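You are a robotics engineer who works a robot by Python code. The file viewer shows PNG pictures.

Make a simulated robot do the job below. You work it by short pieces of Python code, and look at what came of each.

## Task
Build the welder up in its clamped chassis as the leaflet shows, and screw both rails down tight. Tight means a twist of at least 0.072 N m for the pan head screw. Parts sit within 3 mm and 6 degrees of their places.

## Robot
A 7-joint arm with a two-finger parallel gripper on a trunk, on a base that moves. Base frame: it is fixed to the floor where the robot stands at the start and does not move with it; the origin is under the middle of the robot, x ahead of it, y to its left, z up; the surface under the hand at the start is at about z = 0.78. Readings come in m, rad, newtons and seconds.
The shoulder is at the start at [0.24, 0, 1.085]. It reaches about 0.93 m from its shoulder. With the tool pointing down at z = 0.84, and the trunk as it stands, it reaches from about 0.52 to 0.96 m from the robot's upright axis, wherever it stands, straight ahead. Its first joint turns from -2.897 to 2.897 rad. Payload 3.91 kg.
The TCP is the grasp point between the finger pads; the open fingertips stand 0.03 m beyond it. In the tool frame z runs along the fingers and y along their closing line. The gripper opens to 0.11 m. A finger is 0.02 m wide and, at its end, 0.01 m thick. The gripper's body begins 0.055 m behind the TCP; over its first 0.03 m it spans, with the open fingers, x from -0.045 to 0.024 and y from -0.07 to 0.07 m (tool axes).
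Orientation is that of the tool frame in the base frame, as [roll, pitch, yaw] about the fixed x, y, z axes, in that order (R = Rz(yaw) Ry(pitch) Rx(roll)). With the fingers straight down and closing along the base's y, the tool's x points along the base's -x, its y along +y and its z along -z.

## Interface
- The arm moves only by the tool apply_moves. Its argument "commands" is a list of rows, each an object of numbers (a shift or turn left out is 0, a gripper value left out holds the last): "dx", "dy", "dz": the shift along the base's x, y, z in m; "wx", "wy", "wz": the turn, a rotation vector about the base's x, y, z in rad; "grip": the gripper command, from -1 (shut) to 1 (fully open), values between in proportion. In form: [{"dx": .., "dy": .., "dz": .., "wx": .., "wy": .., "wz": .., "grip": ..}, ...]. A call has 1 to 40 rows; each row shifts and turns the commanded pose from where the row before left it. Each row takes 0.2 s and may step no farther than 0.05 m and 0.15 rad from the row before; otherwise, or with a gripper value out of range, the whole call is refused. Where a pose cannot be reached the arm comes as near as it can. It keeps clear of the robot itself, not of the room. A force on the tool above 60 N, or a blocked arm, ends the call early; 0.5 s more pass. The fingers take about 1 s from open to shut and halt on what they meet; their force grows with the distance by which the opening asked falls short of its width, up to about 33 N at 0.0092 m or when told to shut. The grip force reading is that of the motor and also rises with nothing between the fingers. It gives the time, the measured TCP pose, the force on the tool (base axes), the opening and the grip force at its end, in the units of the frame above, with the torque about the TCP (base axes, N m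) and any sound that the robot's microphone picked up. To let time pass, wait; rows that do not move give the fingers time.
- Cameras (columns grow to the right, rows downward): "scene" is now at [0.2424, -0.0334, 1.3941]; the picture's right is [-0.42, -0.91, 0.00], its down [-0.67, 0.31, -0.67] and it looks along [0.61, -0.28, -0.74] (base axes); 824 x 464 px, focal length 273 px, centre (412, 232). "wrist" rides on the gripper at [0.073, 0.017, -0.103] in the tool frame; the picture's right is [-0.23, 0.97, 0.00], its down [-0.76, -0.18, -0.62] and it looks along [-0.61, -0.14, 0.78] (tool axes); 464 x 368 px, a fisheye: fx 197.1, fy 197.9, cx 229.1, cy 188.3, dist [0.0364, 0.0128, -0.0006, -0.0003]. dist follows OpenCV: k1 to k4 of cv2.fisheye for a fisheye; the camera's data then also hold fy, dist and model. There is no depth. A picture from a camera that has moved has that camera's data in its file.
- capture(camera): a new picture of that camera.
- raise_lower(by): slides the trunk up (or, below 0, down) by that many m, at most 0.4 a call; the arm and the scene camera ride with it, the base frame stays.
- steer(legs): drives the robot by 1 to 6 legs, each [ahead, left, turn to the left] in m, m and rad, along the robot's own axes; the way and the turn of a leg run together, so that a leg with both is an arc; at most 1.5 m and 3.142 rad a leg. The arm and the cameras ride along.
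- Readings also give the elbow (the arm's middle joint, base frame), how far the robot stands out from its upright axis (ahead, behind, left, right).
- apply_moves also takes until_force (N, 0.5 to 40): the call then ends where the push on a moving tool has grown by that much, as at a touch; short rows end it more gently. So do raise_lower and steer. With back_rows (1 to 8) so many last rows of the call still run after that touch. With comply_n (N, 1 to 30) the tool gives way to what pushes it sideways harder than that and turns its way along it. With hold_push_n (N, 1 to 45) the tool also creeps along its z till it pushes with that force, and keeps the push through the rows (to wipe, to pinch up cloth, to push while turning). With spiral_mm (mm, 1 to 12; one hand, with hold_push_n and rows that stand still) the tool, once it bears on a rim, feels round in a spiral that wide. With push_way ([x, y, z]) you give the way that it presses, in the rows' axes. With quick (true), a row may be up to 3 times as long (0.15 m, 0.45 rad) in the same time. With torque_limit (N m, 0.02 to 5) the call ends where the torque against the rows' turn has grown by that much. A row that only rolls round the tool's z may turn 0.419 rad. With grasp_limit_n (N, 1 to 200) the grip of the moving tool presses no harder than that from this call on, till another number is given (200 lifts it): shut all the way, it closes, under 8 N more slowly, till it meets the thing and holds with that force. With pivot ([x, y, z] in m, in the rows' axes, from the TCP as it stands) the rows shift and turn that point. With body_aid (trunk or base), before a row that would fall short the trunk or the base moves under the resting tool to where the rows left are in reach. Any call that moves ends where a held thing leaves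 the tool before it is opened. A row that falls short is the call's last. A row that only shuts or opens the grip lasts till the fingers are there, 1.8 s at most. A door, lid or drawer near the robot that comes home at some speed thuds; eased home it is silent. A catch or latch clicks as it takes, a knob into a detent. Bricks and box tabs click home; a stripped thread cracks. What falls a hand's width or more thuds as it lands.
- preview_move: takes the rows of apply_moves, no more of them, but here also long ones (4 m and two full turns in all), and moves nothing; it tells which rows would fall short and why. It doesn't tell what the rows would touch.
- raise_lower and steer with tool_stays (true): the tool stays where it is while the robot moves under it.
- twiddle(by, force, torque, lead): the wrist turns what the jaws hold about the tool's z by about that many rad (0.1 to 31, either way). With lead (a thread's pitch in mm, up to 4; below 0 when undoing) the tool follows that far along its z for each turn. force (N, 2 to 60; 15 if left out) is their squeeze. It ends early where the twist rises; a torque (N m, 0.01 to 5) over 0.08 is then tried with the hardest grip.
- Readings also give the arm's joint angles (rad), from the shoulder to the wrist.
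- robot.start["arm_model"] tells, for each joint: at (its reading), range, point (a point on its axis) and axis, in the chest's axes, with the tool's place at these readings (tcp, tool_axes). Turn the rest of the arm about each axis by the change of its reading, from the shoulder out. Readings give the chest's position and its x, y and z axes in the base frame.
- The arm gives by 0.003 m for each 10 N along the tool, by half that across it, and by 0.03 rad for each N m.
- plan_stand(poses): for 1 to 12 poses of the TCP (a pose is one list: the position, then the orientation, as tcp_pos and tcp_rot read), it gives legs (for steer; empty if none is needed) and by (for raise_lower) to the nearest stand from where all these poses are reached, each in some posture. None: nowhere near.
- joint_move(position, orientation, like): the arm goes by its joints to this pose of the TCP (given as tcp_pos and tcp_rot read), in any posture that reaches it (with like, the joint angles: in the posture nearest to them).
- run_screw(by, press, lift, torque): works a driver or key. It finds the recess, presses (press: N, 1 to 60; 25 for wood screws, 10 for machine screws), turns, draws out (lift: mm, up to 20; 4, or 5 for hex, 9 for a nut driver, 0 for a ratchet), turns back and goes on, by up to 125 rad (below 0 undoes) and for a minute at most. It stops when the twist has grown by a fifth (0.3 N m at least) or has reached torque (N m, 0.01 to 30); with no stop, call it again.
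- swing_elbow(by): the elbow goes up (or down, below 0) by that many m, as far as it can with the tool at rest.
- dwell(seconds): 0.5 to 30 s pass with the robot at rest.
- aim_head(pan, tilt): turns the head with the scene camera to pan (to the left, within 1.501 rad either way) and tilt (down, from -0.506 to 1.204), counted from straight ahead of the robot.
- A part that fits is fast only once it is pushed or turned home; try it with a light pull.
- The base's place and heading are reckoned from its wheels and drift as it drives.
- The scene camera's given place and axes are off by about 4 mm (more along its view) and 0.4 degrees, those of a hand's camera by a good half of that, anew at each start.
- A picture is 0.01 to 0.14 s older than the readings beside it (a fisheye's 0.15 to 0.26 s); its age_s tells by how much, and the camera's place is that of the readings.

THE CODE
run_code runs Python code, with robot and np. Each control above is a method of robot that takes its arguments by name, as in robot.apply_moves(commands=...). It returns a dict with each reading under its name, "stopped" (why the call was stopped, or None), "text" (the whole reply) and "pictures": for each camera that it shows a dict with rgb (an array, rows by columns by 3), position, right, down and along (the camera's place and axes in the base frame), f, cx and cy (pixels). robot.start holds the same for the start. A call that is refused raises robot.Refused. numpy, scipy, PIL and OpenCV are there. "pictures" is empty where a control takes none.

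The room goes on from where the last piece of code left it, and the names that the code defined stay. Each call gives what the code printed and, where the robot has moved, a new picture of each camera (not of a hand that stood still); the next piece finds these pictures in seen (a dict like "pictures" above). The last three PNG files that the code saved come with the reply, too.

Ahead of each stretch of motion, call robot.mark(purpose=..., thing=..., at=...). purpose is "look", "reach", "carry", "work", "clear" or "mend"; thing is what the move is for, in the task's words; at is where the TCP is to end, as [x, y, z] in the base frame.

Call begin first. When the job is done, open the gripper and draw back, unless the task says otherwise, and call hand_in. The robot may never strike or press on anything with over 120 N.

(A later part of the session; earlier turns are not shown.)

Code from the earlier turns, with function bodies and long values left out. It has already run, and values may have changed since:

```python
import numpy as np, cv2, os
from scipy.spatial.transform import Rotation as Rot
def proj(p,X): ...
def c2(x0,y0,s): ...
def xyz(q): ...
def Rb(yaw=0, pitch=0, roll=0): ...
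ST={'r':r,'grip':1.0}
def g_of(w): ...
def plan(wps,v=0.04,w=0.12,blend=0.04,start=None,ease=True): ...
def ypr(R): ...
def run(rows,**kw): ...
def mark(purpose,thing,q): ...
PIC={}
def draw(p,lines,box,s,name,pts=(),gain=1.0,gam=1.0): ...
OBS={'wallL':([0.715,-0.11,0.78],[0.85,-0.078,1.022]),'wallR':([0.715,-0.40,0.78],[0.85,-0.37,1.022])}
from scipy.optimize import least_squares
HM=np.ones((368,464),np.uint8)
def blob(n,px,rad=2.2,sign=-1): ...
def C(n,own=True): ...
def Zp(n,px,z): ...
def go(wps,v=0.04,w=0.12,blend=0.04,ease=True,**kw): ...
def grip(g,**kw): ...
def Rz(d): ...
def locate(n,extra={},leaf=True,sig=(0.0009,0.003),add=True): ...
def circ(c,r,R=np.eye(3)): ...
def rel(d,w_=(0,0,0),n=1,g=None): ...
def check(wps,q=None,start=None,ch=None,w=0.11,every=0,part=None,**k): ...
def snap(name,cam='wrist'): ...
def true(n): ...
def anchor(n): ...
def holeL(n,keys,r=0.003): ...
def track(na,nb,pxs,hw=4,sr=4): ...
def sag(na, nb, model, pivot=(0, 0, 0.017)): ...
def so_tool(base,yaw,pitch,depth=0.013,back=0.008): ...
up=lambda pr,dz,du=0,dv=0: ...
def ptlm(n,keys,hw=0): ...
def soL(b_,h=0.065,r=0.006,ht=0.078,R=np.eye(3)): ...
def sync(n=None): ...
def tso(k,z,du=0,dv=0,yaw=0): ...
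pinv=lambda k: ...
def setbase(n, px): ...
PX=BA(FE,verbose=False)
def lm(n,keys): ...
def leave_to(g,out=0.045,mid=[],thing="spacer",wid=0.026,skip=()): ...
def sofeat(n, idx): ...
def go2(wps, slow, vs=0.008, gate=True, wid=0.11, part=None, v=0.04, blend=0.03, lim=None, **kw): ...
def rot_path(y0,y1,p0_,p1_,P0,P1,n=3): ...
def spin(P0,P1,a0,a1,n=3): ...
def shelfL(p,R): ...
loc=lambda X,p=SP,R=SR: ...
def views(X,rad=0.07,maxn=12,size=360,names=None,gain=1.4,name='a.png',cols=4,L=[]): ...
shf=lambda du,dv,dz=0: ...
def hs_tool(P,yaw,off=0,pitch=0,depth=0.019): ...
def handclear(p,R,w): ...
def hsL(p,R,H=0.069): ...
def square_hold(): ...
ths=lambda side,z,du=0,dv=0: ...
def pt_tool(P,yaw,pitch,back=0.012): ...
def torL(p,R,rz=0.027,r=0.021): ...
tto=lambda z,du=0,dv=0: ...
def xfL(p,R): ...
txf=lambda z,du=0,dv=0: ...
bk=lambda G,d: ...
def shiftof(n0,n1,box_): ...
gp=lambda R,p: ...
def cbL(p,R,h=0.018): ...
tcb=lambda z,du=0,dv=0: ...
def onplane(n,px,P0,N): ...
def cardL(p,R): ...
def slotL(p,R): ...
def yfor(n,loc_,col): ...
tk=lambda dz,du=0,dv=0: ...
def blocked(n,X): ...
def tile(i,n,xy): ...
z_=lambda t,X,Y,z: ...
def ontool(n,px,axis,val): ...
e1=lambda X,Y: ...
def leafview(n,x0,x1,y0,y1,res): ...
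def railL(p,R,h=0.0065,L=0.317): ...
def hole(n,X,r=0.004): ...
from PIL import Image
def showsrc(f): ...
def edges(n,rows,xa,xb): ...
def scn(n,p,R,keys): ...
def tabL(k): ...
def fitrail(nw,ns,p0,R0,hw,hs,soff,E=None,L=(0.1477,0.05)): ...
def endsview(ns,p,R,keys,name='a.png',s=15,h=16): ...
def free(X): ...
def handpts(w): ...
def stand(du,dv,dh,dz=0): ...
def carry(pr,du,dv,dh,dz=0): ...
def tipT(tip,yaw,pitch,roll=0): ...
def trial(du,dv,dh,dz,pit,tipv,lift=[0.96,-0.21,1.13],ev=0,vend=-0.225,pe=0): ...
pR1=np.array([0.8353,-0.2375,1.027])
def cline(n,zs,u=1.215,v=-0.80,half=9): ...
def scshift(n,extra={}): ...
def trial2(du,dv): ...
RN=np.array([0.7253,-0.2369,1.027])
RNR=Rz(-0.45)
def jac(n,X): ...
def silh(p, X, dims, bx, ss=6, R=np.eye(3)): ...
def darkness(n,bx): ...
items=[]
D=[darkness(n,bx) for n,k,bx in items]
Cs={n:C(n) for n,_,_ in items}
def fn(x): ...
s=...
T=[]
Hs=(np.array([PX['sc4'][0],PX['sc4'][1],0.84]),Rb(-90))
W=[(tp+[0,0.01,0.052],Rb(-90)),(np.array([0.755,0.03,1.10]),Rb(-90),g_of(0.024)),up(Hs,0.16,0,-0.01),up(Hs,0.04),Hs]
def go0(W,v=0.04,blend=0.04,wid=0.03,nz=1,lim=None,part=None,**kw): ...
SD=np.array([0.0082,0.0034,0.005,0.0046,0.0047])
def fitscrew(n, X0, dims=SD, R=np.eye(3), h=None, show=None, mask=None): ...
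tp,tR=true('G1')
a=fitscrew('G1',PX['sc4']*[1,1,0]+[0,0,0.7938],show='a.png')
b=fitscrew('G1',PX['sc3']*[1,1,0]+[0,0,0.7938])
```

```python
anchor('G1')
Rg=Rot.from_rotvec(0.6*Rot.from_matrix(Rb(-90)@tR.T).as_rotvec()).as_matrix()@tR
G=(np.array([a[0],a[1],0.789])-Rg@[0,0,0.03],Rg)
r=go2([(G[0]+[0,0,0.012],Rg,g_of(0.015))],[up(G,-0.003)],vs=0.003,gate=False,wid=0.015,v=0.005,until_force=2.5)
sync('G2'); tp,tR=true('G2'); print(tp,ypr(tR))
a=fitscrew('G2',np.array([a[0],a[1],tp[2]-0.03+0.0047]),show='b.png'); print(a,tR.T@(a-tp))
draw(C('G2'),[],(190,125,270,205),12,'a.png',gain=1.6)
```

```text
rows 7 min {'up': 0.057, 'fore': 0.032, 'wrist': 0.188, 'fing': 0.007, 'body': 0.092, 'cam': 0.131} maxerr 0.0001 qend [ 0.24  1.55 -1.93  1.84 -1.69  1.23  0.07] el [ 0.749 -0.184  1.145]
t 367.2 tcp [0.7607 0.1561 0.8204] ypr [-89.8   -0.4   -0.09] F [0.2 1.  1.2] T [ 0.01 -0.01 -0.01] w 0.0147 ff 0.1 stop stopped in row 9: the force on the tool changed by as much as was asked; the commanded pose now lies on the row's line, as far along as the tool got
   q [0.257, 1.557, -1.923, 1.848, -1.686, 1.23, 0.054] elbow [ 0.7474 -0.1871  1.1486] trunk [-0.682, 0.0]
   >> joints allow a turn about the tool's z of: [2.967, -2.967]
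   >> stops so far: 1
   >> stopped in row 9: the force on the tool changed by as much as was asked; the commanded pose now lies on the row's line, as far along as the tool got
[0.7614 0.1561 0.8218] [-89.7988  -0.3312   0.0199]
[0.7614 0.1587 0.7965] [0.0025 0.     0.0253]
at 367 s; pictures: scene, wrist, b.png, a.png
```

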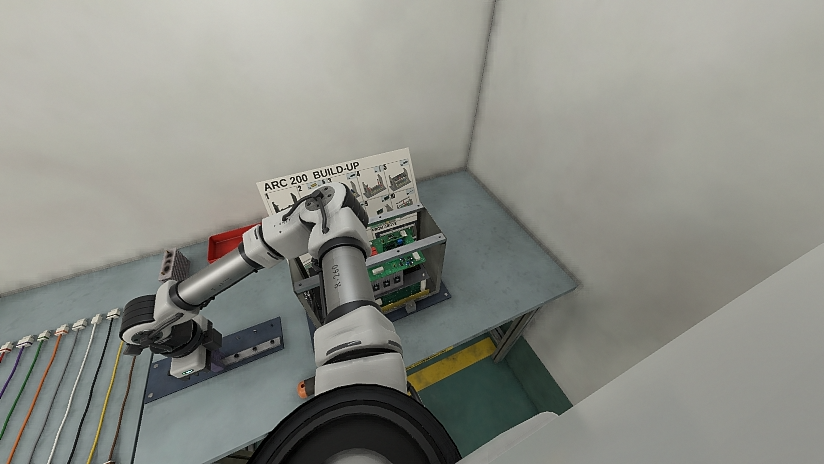

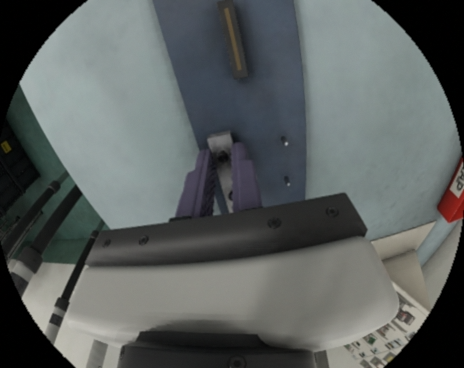

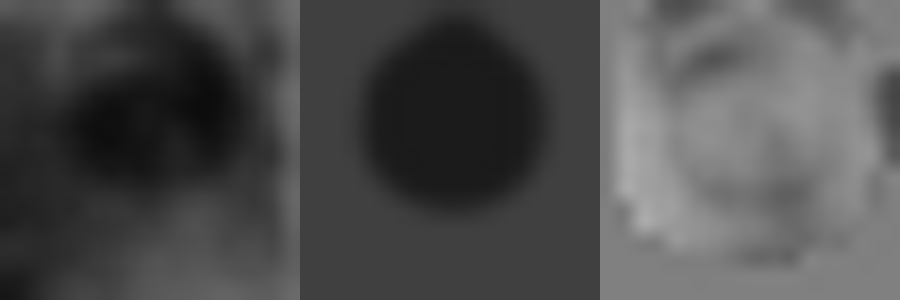

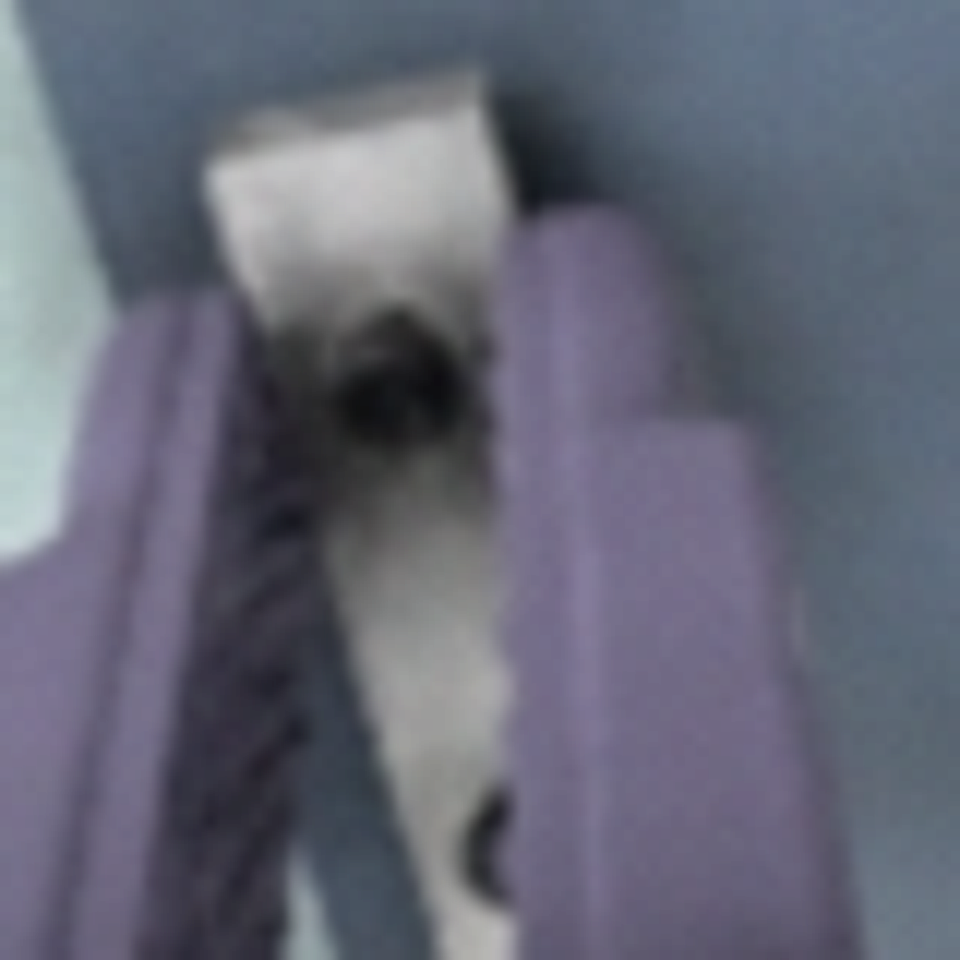

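```python
def peg2(n,pa,pb,sp=0.04):
    a=blob(n,pa,2.5,1)[1:]; b=blob(n,pb,2.5,1)[1:]
    from scipy.optimize import brentq
    z=brentq(lambda z:np.linalg.norm(Zp(n,a,z)-Zp(n,b,z))-sp,0.76,0.82); print(n,a,b,'z',round(z,4),Zp(n,a,z),Zp(n,b,z)); return Zp(n,a,z),Zp(n,b,z)
g1=peg2('G1',(281.6,138.5),(284.6,176.8)); g2=peg2('G2',(286,143),(288,183))
draw(C('G2'),[],(200,120,310,210),9,'a.png',gain=1.6)
c1=c2(120,60,6); cc=c2(190,125,12)
for nm,q1,q2 in [('cornerN',(540,446),(208,165)),('cornerF',(667,417),(480,105))]:
    print(nm,[ (z,Zp('G1',c1(*q1),z),Zp('G2',cc(*q2),z)) for z in (0.789,0.792)])
print(PX['so4b'],PX['so3b'],ST['r']['text'])
```

```text
G1 (np.float64(281.62461527723207), np.float64(138.5378321839185)) (np.float64(284.71835936570676), np.float64(176.83227197370047)) z 0.7954 [0.8115 0.1584 0.7954] [0.8111 0.1184 0.7954]
G2 (np.float64(285.98212011860454), np.float64(143.33969827573262)) (np.float64(288.2266035481313), np.float64(184.02894164650877)) z 0.7945 [0.8115 0.1592 0.7945] [0.8111 0.1193 0.7945]
cornerN [(0.789, array([0.7522, 0.173 , 0.789 ]), array([0.7522, 0.1738, 0.789 ])), (0.792, array([0.7529, 0.1741, 0.792 ]), array([0.7529, 0.175 , 0.792 ]))]
cornerF [(0.789, array([0.7708, 0.1731, 0.789 ]), array([0.7702, 0.1738, 0.789 ])), (0.792, array([0.7711, 0.1742, 0.792 ]), array([0.7705, 0.175 , 0.792 ]))]
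[0.8137 0.1594 0.7854] [0.8132 0.1194 0.7854] time: 367.2
tcp_pos: [0.7759, 0.0603, 0.8216]
tcp_rot: [-3.14, -0.007, 1.455]
contact_force: [0.3, 1.0, 1.2]
wrist_torque: [0.01, -0.01, -0.01]
grip_width: 0.0147
finger_force: 0.1
joint angles: [0.257, 1.557, -1.923, 1.848, -1.686, 1.23, 0.054]
elbow: [0.7191, -0.2767, 1.1486]
joints allow a turn about the tool's z of: [2.967, -2.967]
trunk travel left (down, up): [-0.682, 0.0]
robot x, y, heading: [0.132, -0.1552, -0.103]
stands out: [0.678, 0.34, 0.382, 0.34]
chest position: [0.2723, -0.1715, 1.1658]
chest axes: [[0.9945, -0.1045, 0.0002], [0.1045, 0.9945, 0.0001], [-0.0002, -0.0001, 1.0]]
head pan, tilt: [-0.431, 0.834]
stops so far: 1
stopped in row 9: the force on the tool changed by as much as was asked; the commanded pose now lies on the row's line, as far along as the tool got
at 367 s; pictures: a.png
```

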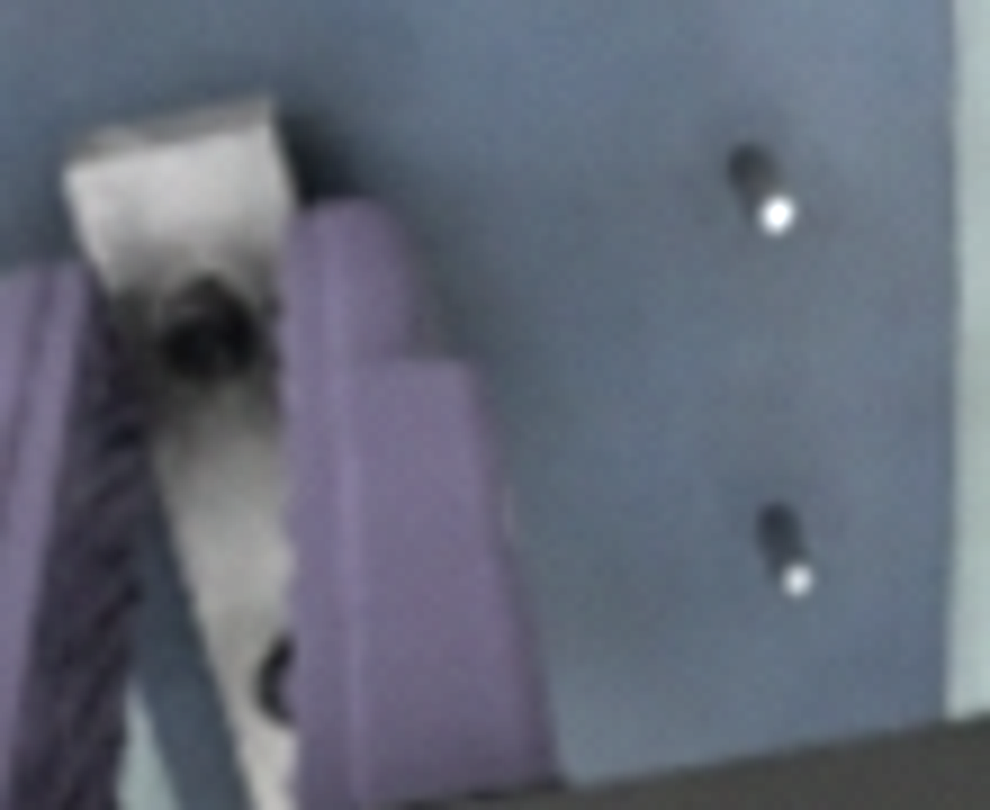

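```python
ST['cmd']=None
r=run(rel([0,0.002,0])+rel([0,0,0])+[dict(grip=-1.0)],grasp_limit_n=20)
sync('G3'); g3=peg2('G3',(286.5,145),(288.6,186))
tp,tR=true('G3'); print(tp)
draw(C('G3'),[(circ(tp+tR@[0,0,0.0266-0.0025],0.004),(0,255,0))],(190,125,270,205),12,'a.png',gain=2.2)
```

```text
t 368.5 tcp [0.7607 0.1563 0.8223] ypr [-89.8   -0.4   -0.09] F [ 0.4 -0.7 -0.4] T [ 0.02 -0.02  0.02] w 0.0083 ff 19.2 stop None
   q [0.253, 1.557, -1.922, 1.847, -1.686, 1.23, 0.058] elbow [ 0.7486 -0.1868  1.1516] trunk [-0.682, 0.0]
   >> mean force: [0.0, -0.05, -0.06]
   >> joints allow a turn about the tool's z of: [2.967, -2.967]
   >> stops so far: 1
G3 (np.float64(286.57410325375395), np.float64(144.98101191176548)) (np.float64(288.76507108168596), np.float64(185.0249202599136)) z 0.7939 [0.8121 0.1585 0.7939] [0.8117 0.1185 0.7939]
[0.7614 0.1574 0.8222]
at 369 s; pictures: scene, wrist, a.png
```

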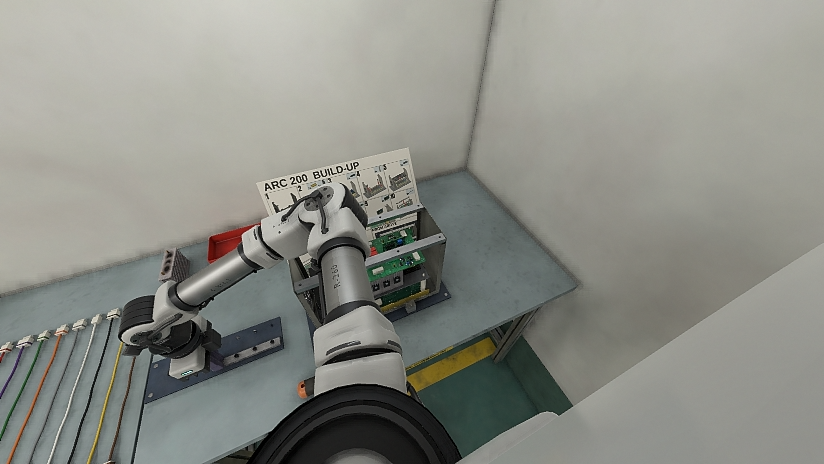

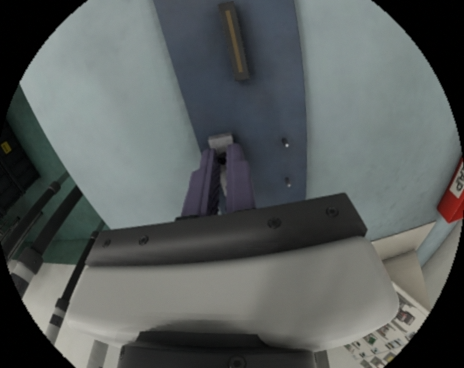

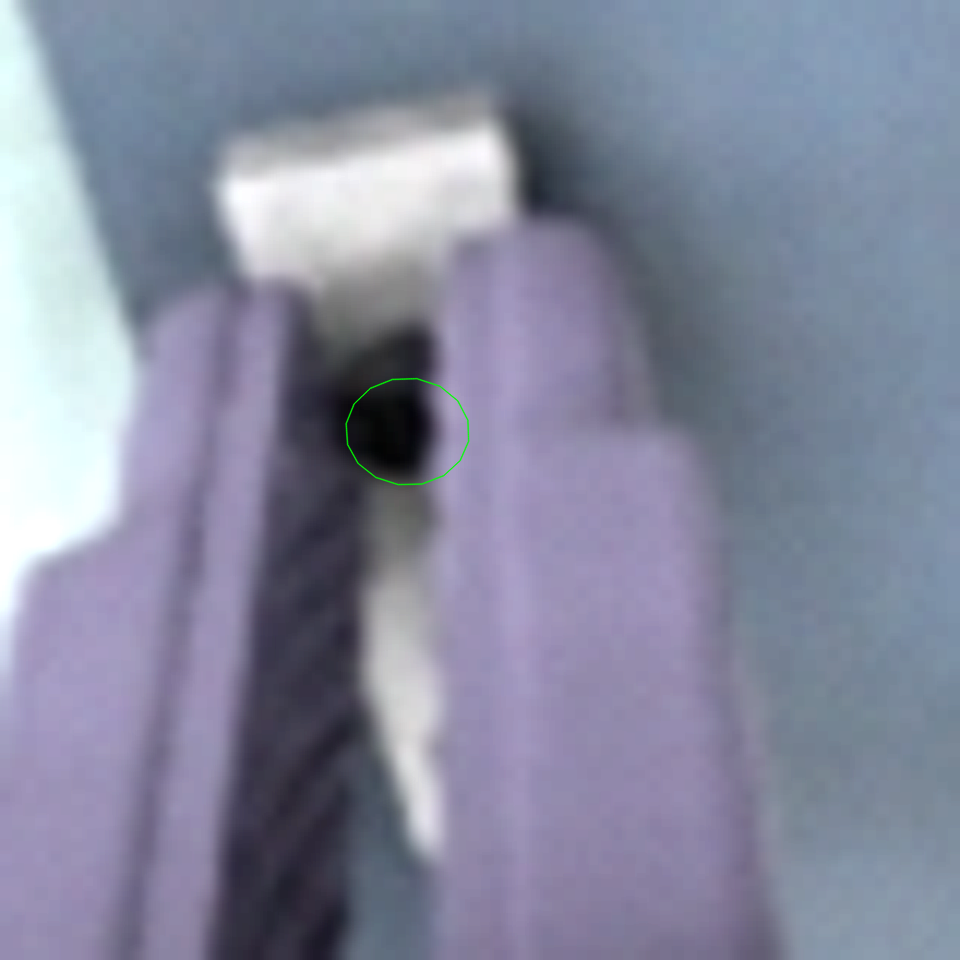

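```python
hLN=np.array([0.7264,-0.0891,1.027])
mark("carry","pan head screw",hLN+[0,0,0.036])
anchor('G3')
r=go([(tp+[0,0,0.02],tR)],v=0.005,ease=False,until_force=6)
sync('G4'); tp,tR=true('G4')
draw(C('G4'),[(circ(tp+tR@[0,0,z],0.002),(0,255,0)) for z in (0.0346,0.0386)],(190,125,270,205),12,'a.png',gain=2.0)
```

```text
t 369.8 tcp [0.7597 0.157  0.8419] ypr [-89.8   -0.4   -0.09] F [-0.2 -1.3 -0.1] T [-0.    0.03 -0.01] w 0.0083 ff 18.8 stop None
   q [0.262, 1.587, -1.892, 1.866, -1.653, 1.253, 0.056] elbow [ 0.7486 -0.1877  1.16  ] trunk [-0.682, 0.0]
   >> joints allow a turn about the tool's z of: [2.967, -2.967]
   >> stops so far: 1
   reading - aim mm [-1.7 -0.5 -0.3] deg [0.05 0.11 0.11]
at 370 s; pictures: scene, wrist, a.png
```

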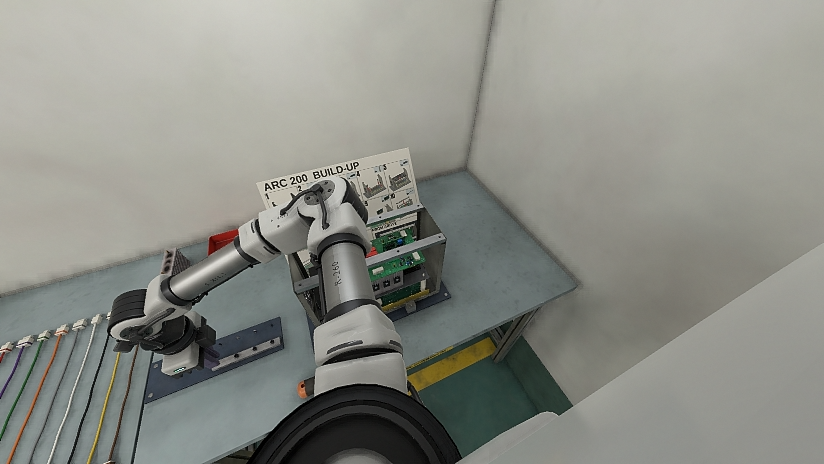

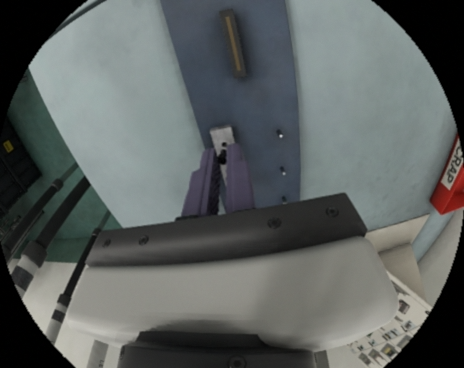

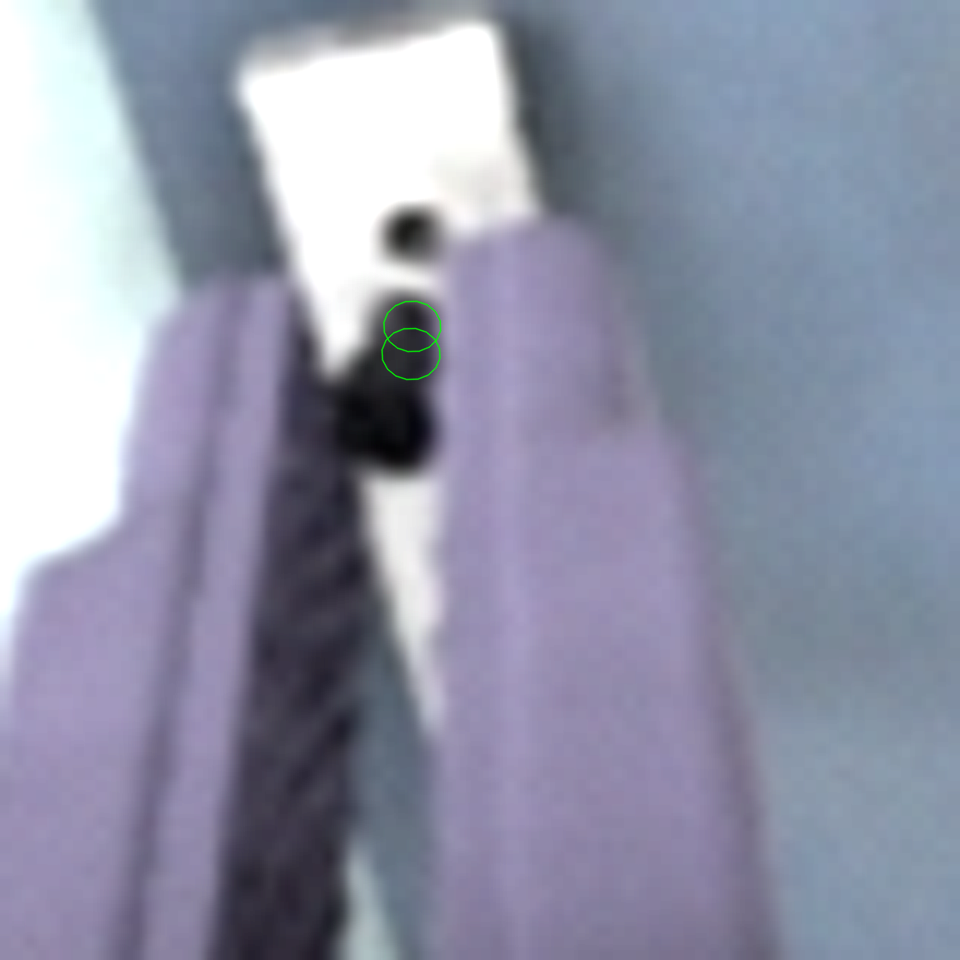

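```python
TIP=np.array([0.0004,0,0.0386])
def tipat(X,R=None):
    R=Rb(-90) if R is None else R; return (np.array(X)-R@TIP,R)
ST['held']=(TIP,np.diag([1.,-1,-1]))
SCP=np.array([[0,0,0],[0,0,0.005]])
Hh=tipat(hLN+[0,0,0.011])
W=[(np.array([0.757,0.13,1.0]),Rb(-90)),(np.array([0.745,0.03,1.105]),Rb(-90)),up(Hh,0.022,0.002,0.012),Hh]
go0(W,wid=0.009,part=SCP,blend=0.05,nz=2)
sync('G5'); snap('G5s','scene')
try: locate('G5',add=False)
except Exception as e: print(e)
tp,tR=true('G5'); print('tip',tp+tR@TIP)
draw(C('G5'),[(circ(tp+tR@TIP,0.002),(0,255,0)),(circ(hLN,0.0026),(255,0,0)),(circ(hLN-[0,0,0.0015],0.002),(0,0,255))],(190,110,270,190),12,'a.png',gain=1.3)
draw(C('G5'),[],(190,110,270,190),12,'b.png',gain=1.3)
```

```text
rows 13 min {'up': 0.081, 'fore': 0.061, 'wrist': 0.188, 'fing': 0.019, 'body': 0.104, 'cam': 0.151, 'part': 0.01} maxerr 0.0000 qend [ 1.07  1.76 -1.29  2.3  -1.25  1.65 -0.28] el [ 0.595 -0.424  1.242]
t 373.0 tcp [ 0.7246 -0.0897  1.077 ] ypr [-89.91  -0.     0.03] F [ 0.2 -0.2  1. ] T [ 0.02 -0.03  0.03] w 0.0083 ff 19.4 stop None
   q [1.087, 1.798, -1.306, 2.3, -1.227, 1.611, -0.309] elbow [ 0.5853 -0.4206  1.2553] trunk [-0.682, 0.0]
   >> mean force: [0.27, 0.09, -0.37]
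   >> joints allow a turn about the tool's z of: [3.316, -2.793]
   >> stops so far: 1
G5 leaf 56 rms 0.07 {}
   tool [ 0.7265 -0.0898  1.0771] [-89.92   0.17   0.13] corr mm [-0.9  1.6 -0.9] deg [-0.03 -0.12 -0.16] ('true-aim mm', array([ 0.1, -0.3,  0.5]), array([-0.17, -0.13,  0.08]))
tip [ 0.7266 -0.0895  1.0385]
at 373 s; pictures: scene, wrist, a.png, b.png
```

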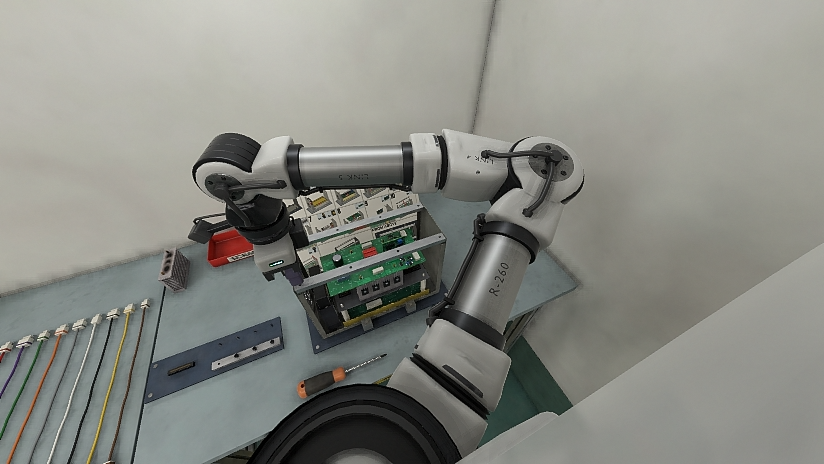

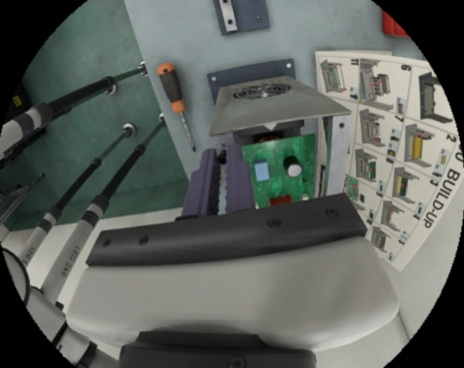

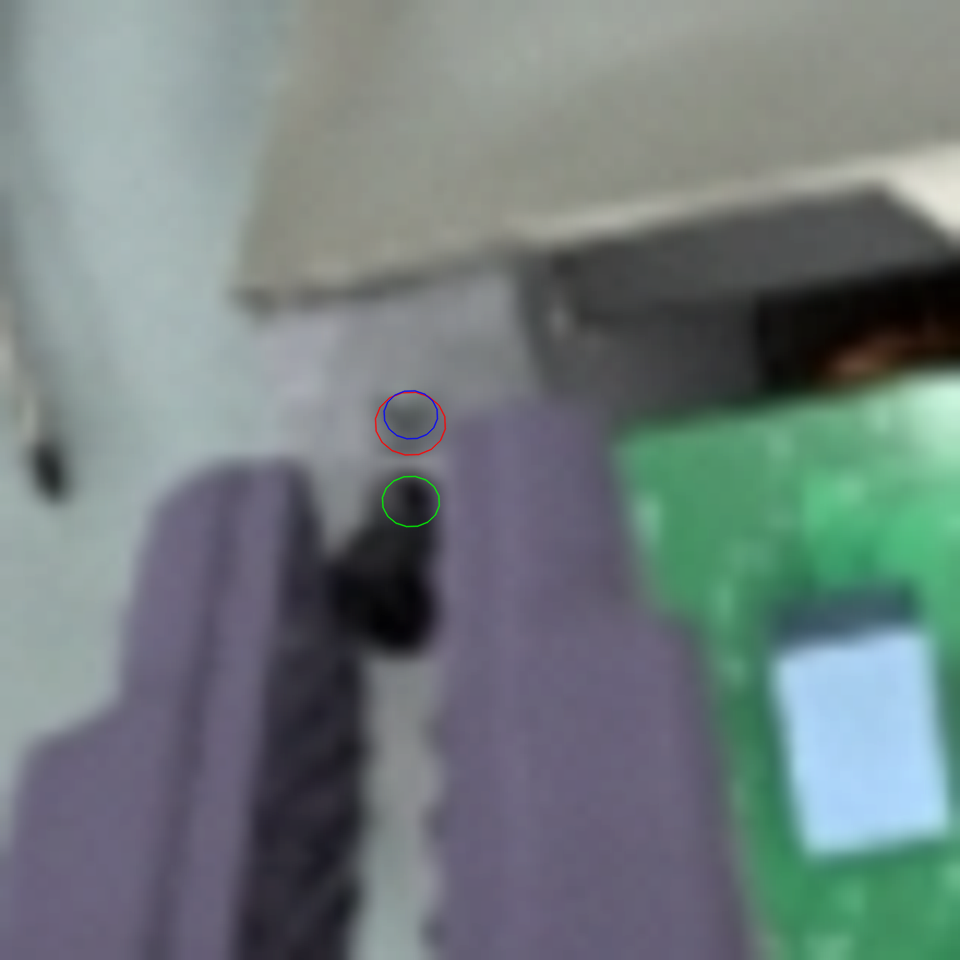

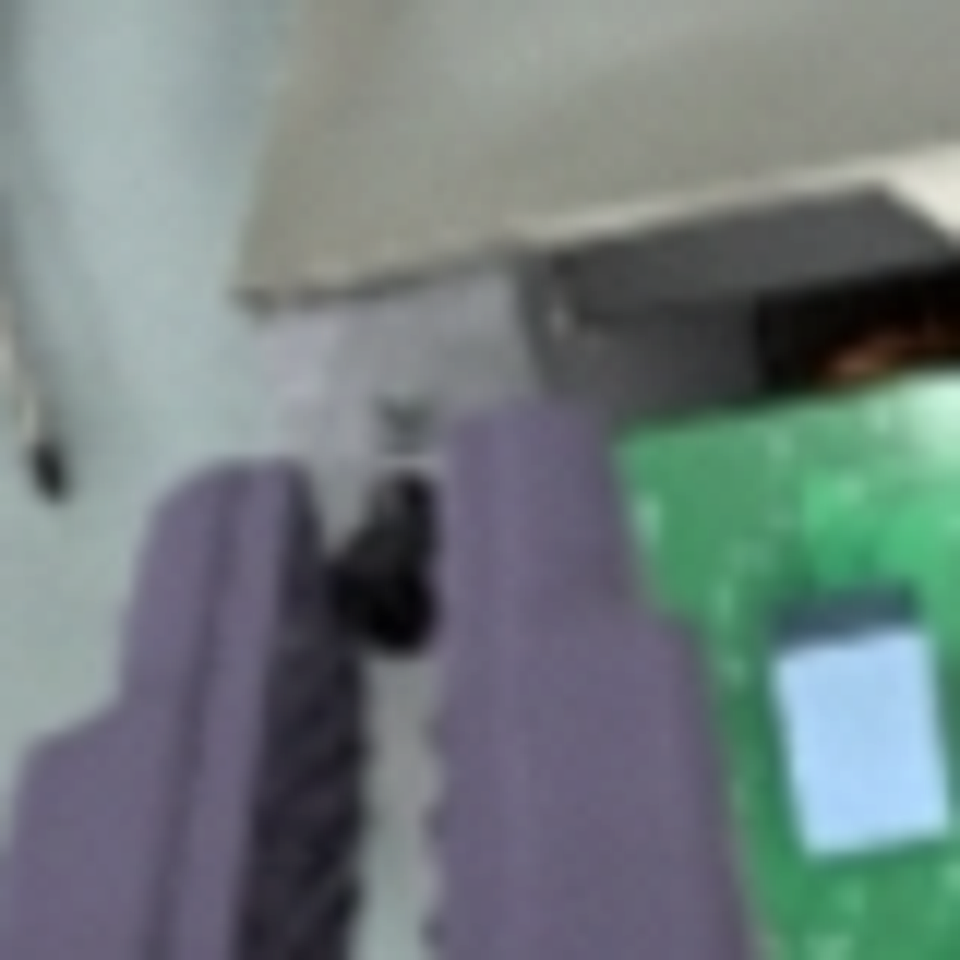

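```python
anchor('G5')
G=tipat([0.7263,-0.0891,1.027],tR)
r=go2([up(G,0.004)],[up(G,-0.007)],vs=0.0012,gate=False,wid=0.009,v=0.003,until_force=2.5)
sync('G6'); locate('G6',add=False); tp,tR=true('G6'); print('tip',tp+tR@TIP)
draw(C('G6'),[(circ(tp+tR@TIP,0.002),(0,255,0)),(circ(hLN,0.0026),(255,0,0))],(190,110,270,190),12,'a.png',gain=1.3)
draw(C('G6'),[],(190,110,270,190),12,'b.png',gain=1.6)
```

```text
rows 8 min {'up': 0.193, 'fore': 0.195, 'wrist': 0.191, 'fing': 0.001, 'body': 0.086, 'cam': 0.134} maxerr 0.0000 qend [ 1.08  1.78 -1.35  2.32 -1.27  1.59 -0.29] el [ 0.592 -0.424  1.249]
t 375.9 tcp [ 0.7266 -0.0891  1.0635] ypr [-89.91  -0.     0.03] F [ 0.1 -0.8  0. ] T [-0.03  0.01  0.01] w 0.0083 ff 19.1 stop stopped in row 12: the force on the tool changed by as much as was asked; the commanded pose now lies on the row's line, as far along as the tool got
   q [1.086, 1.785, -1.339, 2.313, -1.257, 1.593, -0.304] elbow [ 0.5886 -0.4262  1.2487] trunk [-0.681, 0.001]
   >> joints allow a turn about the tool's z of: [3.316, -2.793]
   >> stops so far: 1
   >> stopped in row 12: the force on the tool changed by as much as was asked; the commanded pose now lies on the row's line, as far along as the tool got
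G6 leaf 51 rms 0.07 {}
   tool [ 0.7268 -0.0891  1.0643] [-89.91   0.15   0.11] corr mm [-1.2  1.9 -0.4] deg [-0.07 -0.12 -0.13] 
tip [ 0.7269 -0.0888  1.0257]
at 376 s; pictures: scene, wrist, a.png, b.png
```

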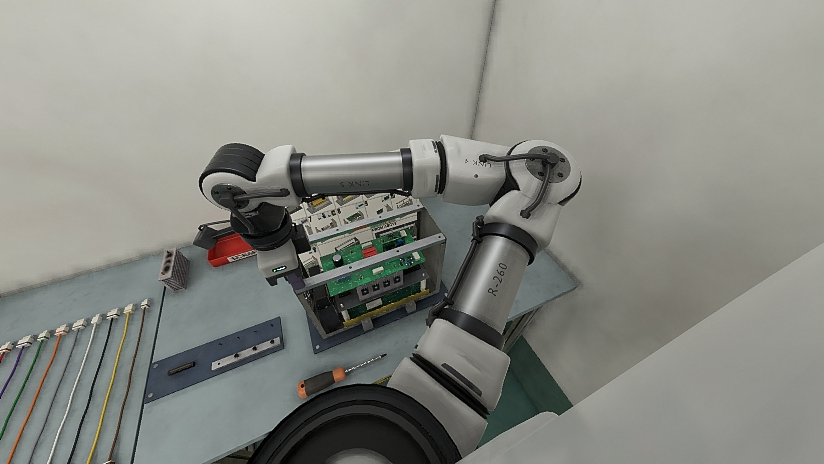

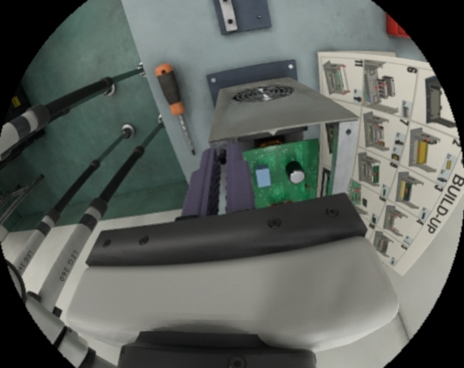

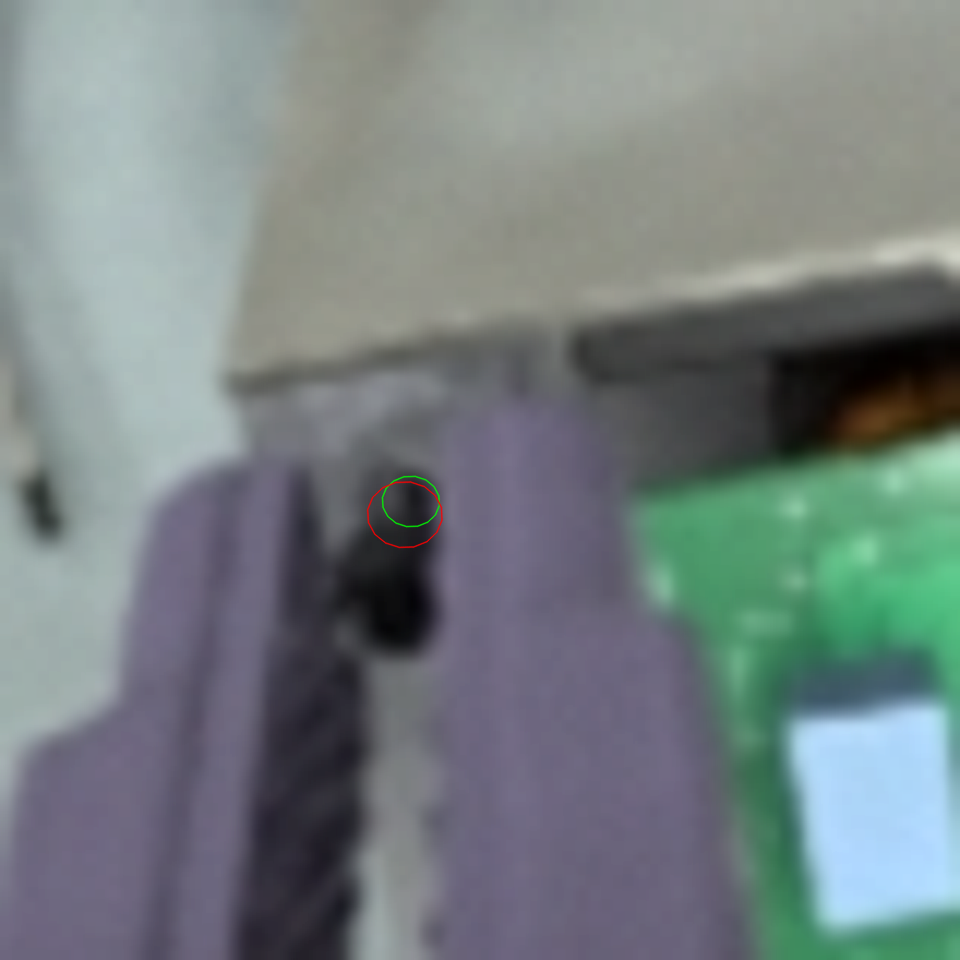

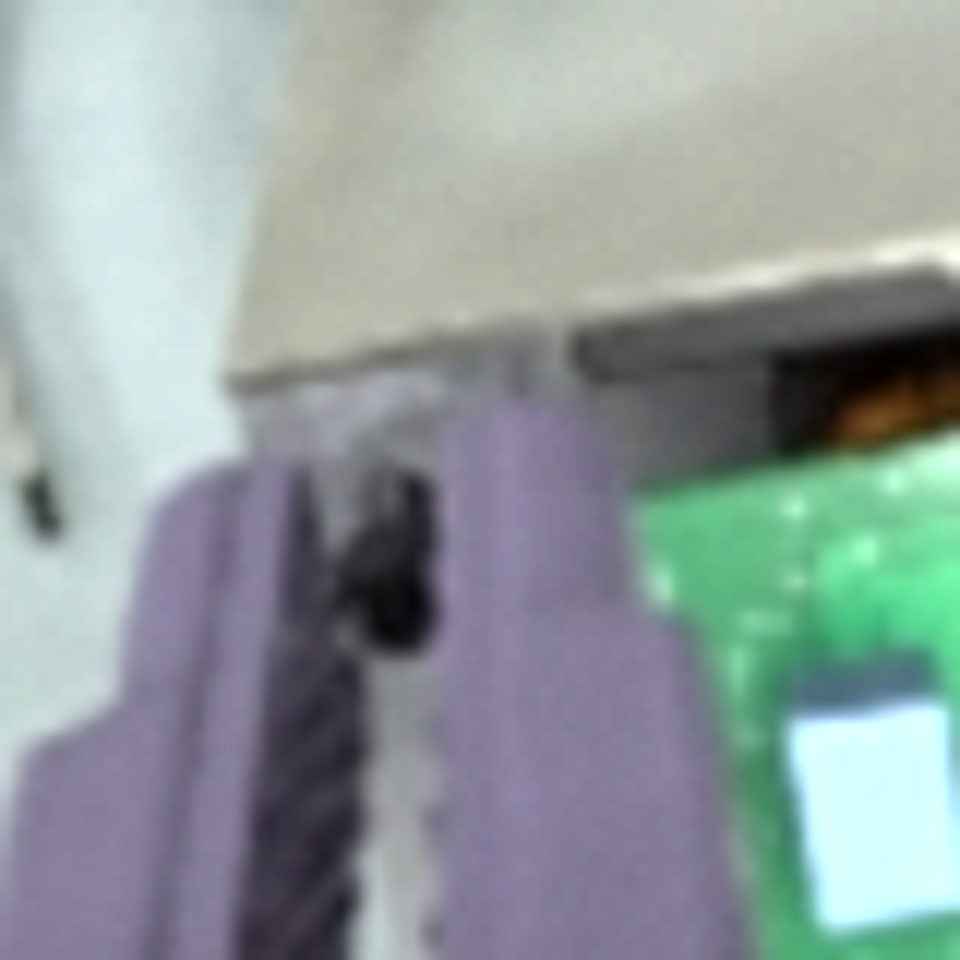

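```python
def zoom(names,bx=(212,140,236,168),s=16,lo=0,hi=150,name='a.png',L=None):
    T=[]
    for n in names:
        g=PIC[n]['rgb'][bx[1]:bx[3],bx[0]:bx[2]].astype(np.float32)
        g=cv2.resize(g,None,fx=s,fy=s,interpolation=cv2.INTER_LANCZOS4); h_=hi if hi else np.percentile(g,99)
        im=(np.clip((g-lo)/(h_-lo),0,1)**0.75*255).astype(np.uint8).copy()
        for l in (L(n) if L else []):
            l,col=l; m=(proj(C(n),xyz(l))+0.5-bx[:2])*s-0.5; cv2.polylines(im,[np.round(m*16).astype(np.int32)],False,col,1,cv2.LINE_AA,4)
        cv2.putText(im,n,(3,14),0,0.5,(255,255,0),1); T.append(im)
    return np.hstack(T)
def ovl(n):
    tp,tR=true(n); return [(circ(tp+tR@TIP,0.002),(0,255,0)),(circ(hLN,0.0026),(255,0,0))]
Image.fromarray(np.vstack([zoom(['G4','G5','G6'],hi=None),zoom(['G4','G5','G6'],hi=None,L=ovl)])).save('a.png')
for n in ['G4','G5','G6']:
    g=cv2.cvtColor(PIC[n]['rgb'],cv2.COLOR_RGB2GRAY); print(n); print(g[144:158,218:229])
```

```text
G4
[[136 137 131 103  48  16  23  39  66  93 103]
 [132 135 131 106  58  30  36  45  63  81  84]
 [132 133 129 114  88  68  61  63  71  80  78]
 [130 130 128 126 123 115 105  97  91  85  78]
 [127 124 122 119 119 119 120 116 102  88  78]
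 [123 122 114  96  78  68  74  87  94  87  78]
 [125 121 101  73  47  30  28  49  72  85  80]
 [126 120  89  55  39  25  16  31  60  82  80]
 [128 121  82  43  34  27  19  29  60  83  81]
 [124 109  71  36  26  24  21  26  55  81  80]
 [105  74  40  22  22  23  20  25  51  76  78]
 [ 77  42  20  21  23  23  17  23  51  74  77]
 [ 44  26  17  20  21  19  19  32  58  79  78]
 [ 20  14  15  17  15  14  18  39  65  82  79]]
G5
[[117 116 109  91  73  71  71  76  86  92  91]
 [118 118 111  97  80  66  67  76  84  86  82]
 [118 119 110  98  86  75  74  81  85  85  80]
 [117 117 111  97  84  76  78  88  93  88  82]
 [109 110 106 102 100  96  98 104 102  91  82]
 [105 104 100  89  79  65  64  81  93  90  81]
 [104 102  89  72  58  39  28  47  72  86  81]
 [103 100  80  60  55  36  17  30  63  85  82]
 [102  98  75  50  48  36  22  31  61  86  84]
 [ 97  90  63  41  36  31  24  28  58  83  83]
 [ 83  62  38  28  28  26  23  29  56  80  83]
 [ 64  39  28  28  29  25  20  28  54  80  82]
 [ 40  30  29  29  26  20  20  34  62  82  83]
 [ 22  23  25  24  22  14  17  39  67  85  83]]
G6
[[ 99 101 103 101  90  86  81  79  80  80  83]
 [101  98  94  88  80  77  75  75  79  84  85]
 [ 98  89  82  82  80  79  78  77  82  86  84]
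 [ 95  82  77  76  81  84  84  82  82  87  85]
 [ 83  79  75  69  67  76  81  85  85  88  87]
 [ 79  77  66  57  58  51  52  67  82  87  85]
 [ 79  74  60  53  56  40  26  43  69  87  86]
 [ 79  69  55  51  57  41  21  33  63  89  85]
 [ 80  71  56  48  51  38  24  33  65  89  85]
 [ 82  72  53  39  38  32  24  28  60  88  86]
 [ 74  56  37  30  29  27  24  28  56  82  87]
 [ 60  41  30  30  28  26  21  27  55  81  85]
 [ 44  32  31  31  27  21  20  35  62  85  85]
 [ 32  28  28  25  21  16  18  39  69  88  86]]
at 376 s; pictures: a.png
```

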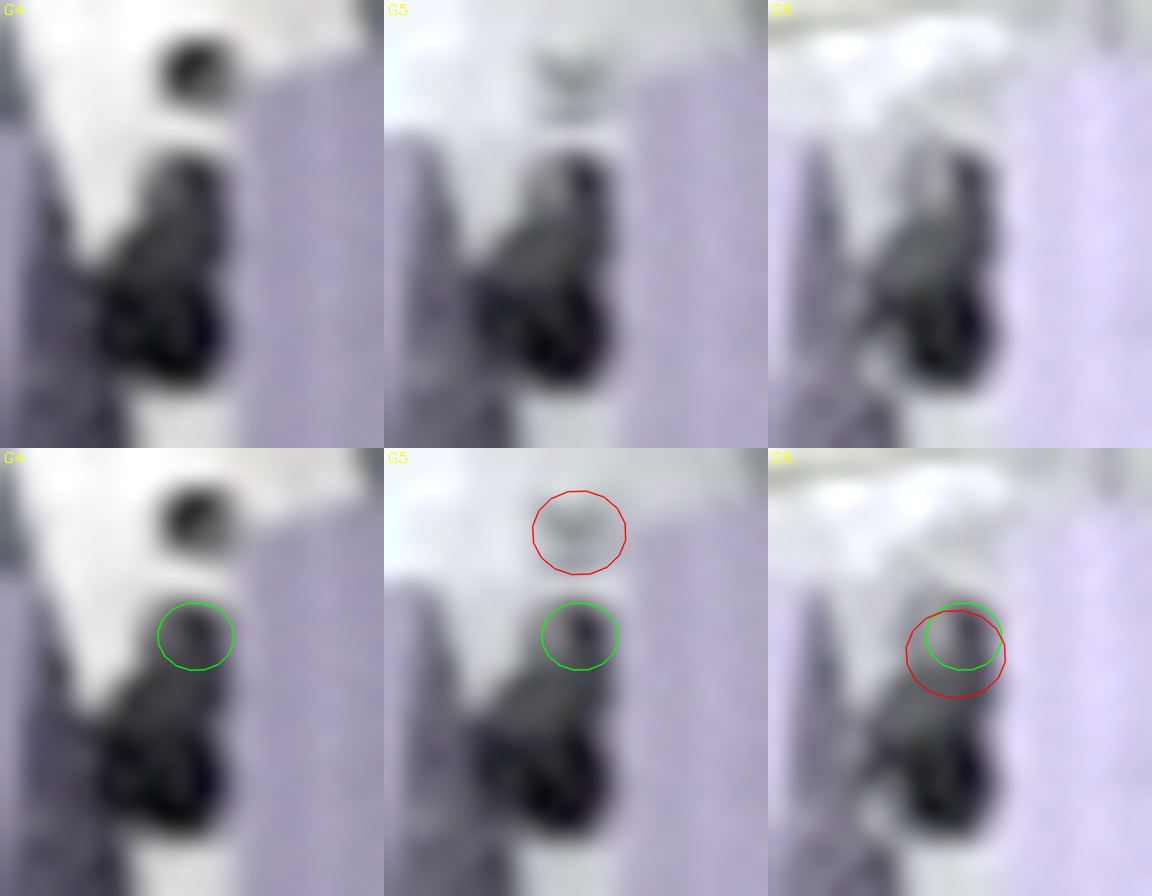

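```python
tipX=Zp('G6',(223.1,151.3),1.0276); holeX=Zp('G5',(223.3,144.6),1.0266); print(tipX,holeX,hLN)
tp,tR=true('G6'); print(tR.T@(tipX-tp))
TIP=tR.T@(tipX-tp)
d=np.r_[(0.5*(holeX+hLN)-tipX)[:2],0]; print(d)
ST['cmd']=None
r=run(rel(d)+rel([0,0,0])+rel([0,0,-0.006],n=5),until_force=2.5)
sync('G7'); locate('G7',add=False); tp,tR=true('G7'); print('tip',tp+tR@TIP)
Image.fromarray(np.vstack([zoom(['G5','G6','G7'],hi=None),zoom(['G5','G6','G7'],hi=None,L=ovl)])).save('a.png')
```

```text
[ 0.7266 -0.0878  1.0276] [ 0.7261 -0.089   1.0266] [ 0.7264 -0.0891  1.027 ]
[ 0.0015 -0.0002  0.0367]
[-0.0004 -0.0013  0.    ]
t 377.5 tcp [ 0.7243 -0.0916  1.0582] ypr [-89.91  -0.     0.03] F [ 0.1 -0.2  0.7] T [-0.    0.02  0.01] w 0.0083 ff 19.3 stop None
   q [1.089, 1.778, -1.351, 2.318, -1.269, 1.587, -0.304] elbow [ 0.589  -0.4272  1.2482] trunk [-0.681, 0.001]
   >> joints allow a turn about the tool's z of: [3.316, -2.793]
   >> stops so far: 1
G7 leaf 50 rms 0.08 {}
   tool [ 0.7258 -0.0904  1.0591] [-89.83   0.11   0.24] corr mm [-0.6  2.5 -0.2] deg [-0.02 -0.2  -0.05] 
tip [ 0.7257 -0.089   1.0223]
at 378 s; pictures: scene, wrist, a.png
```

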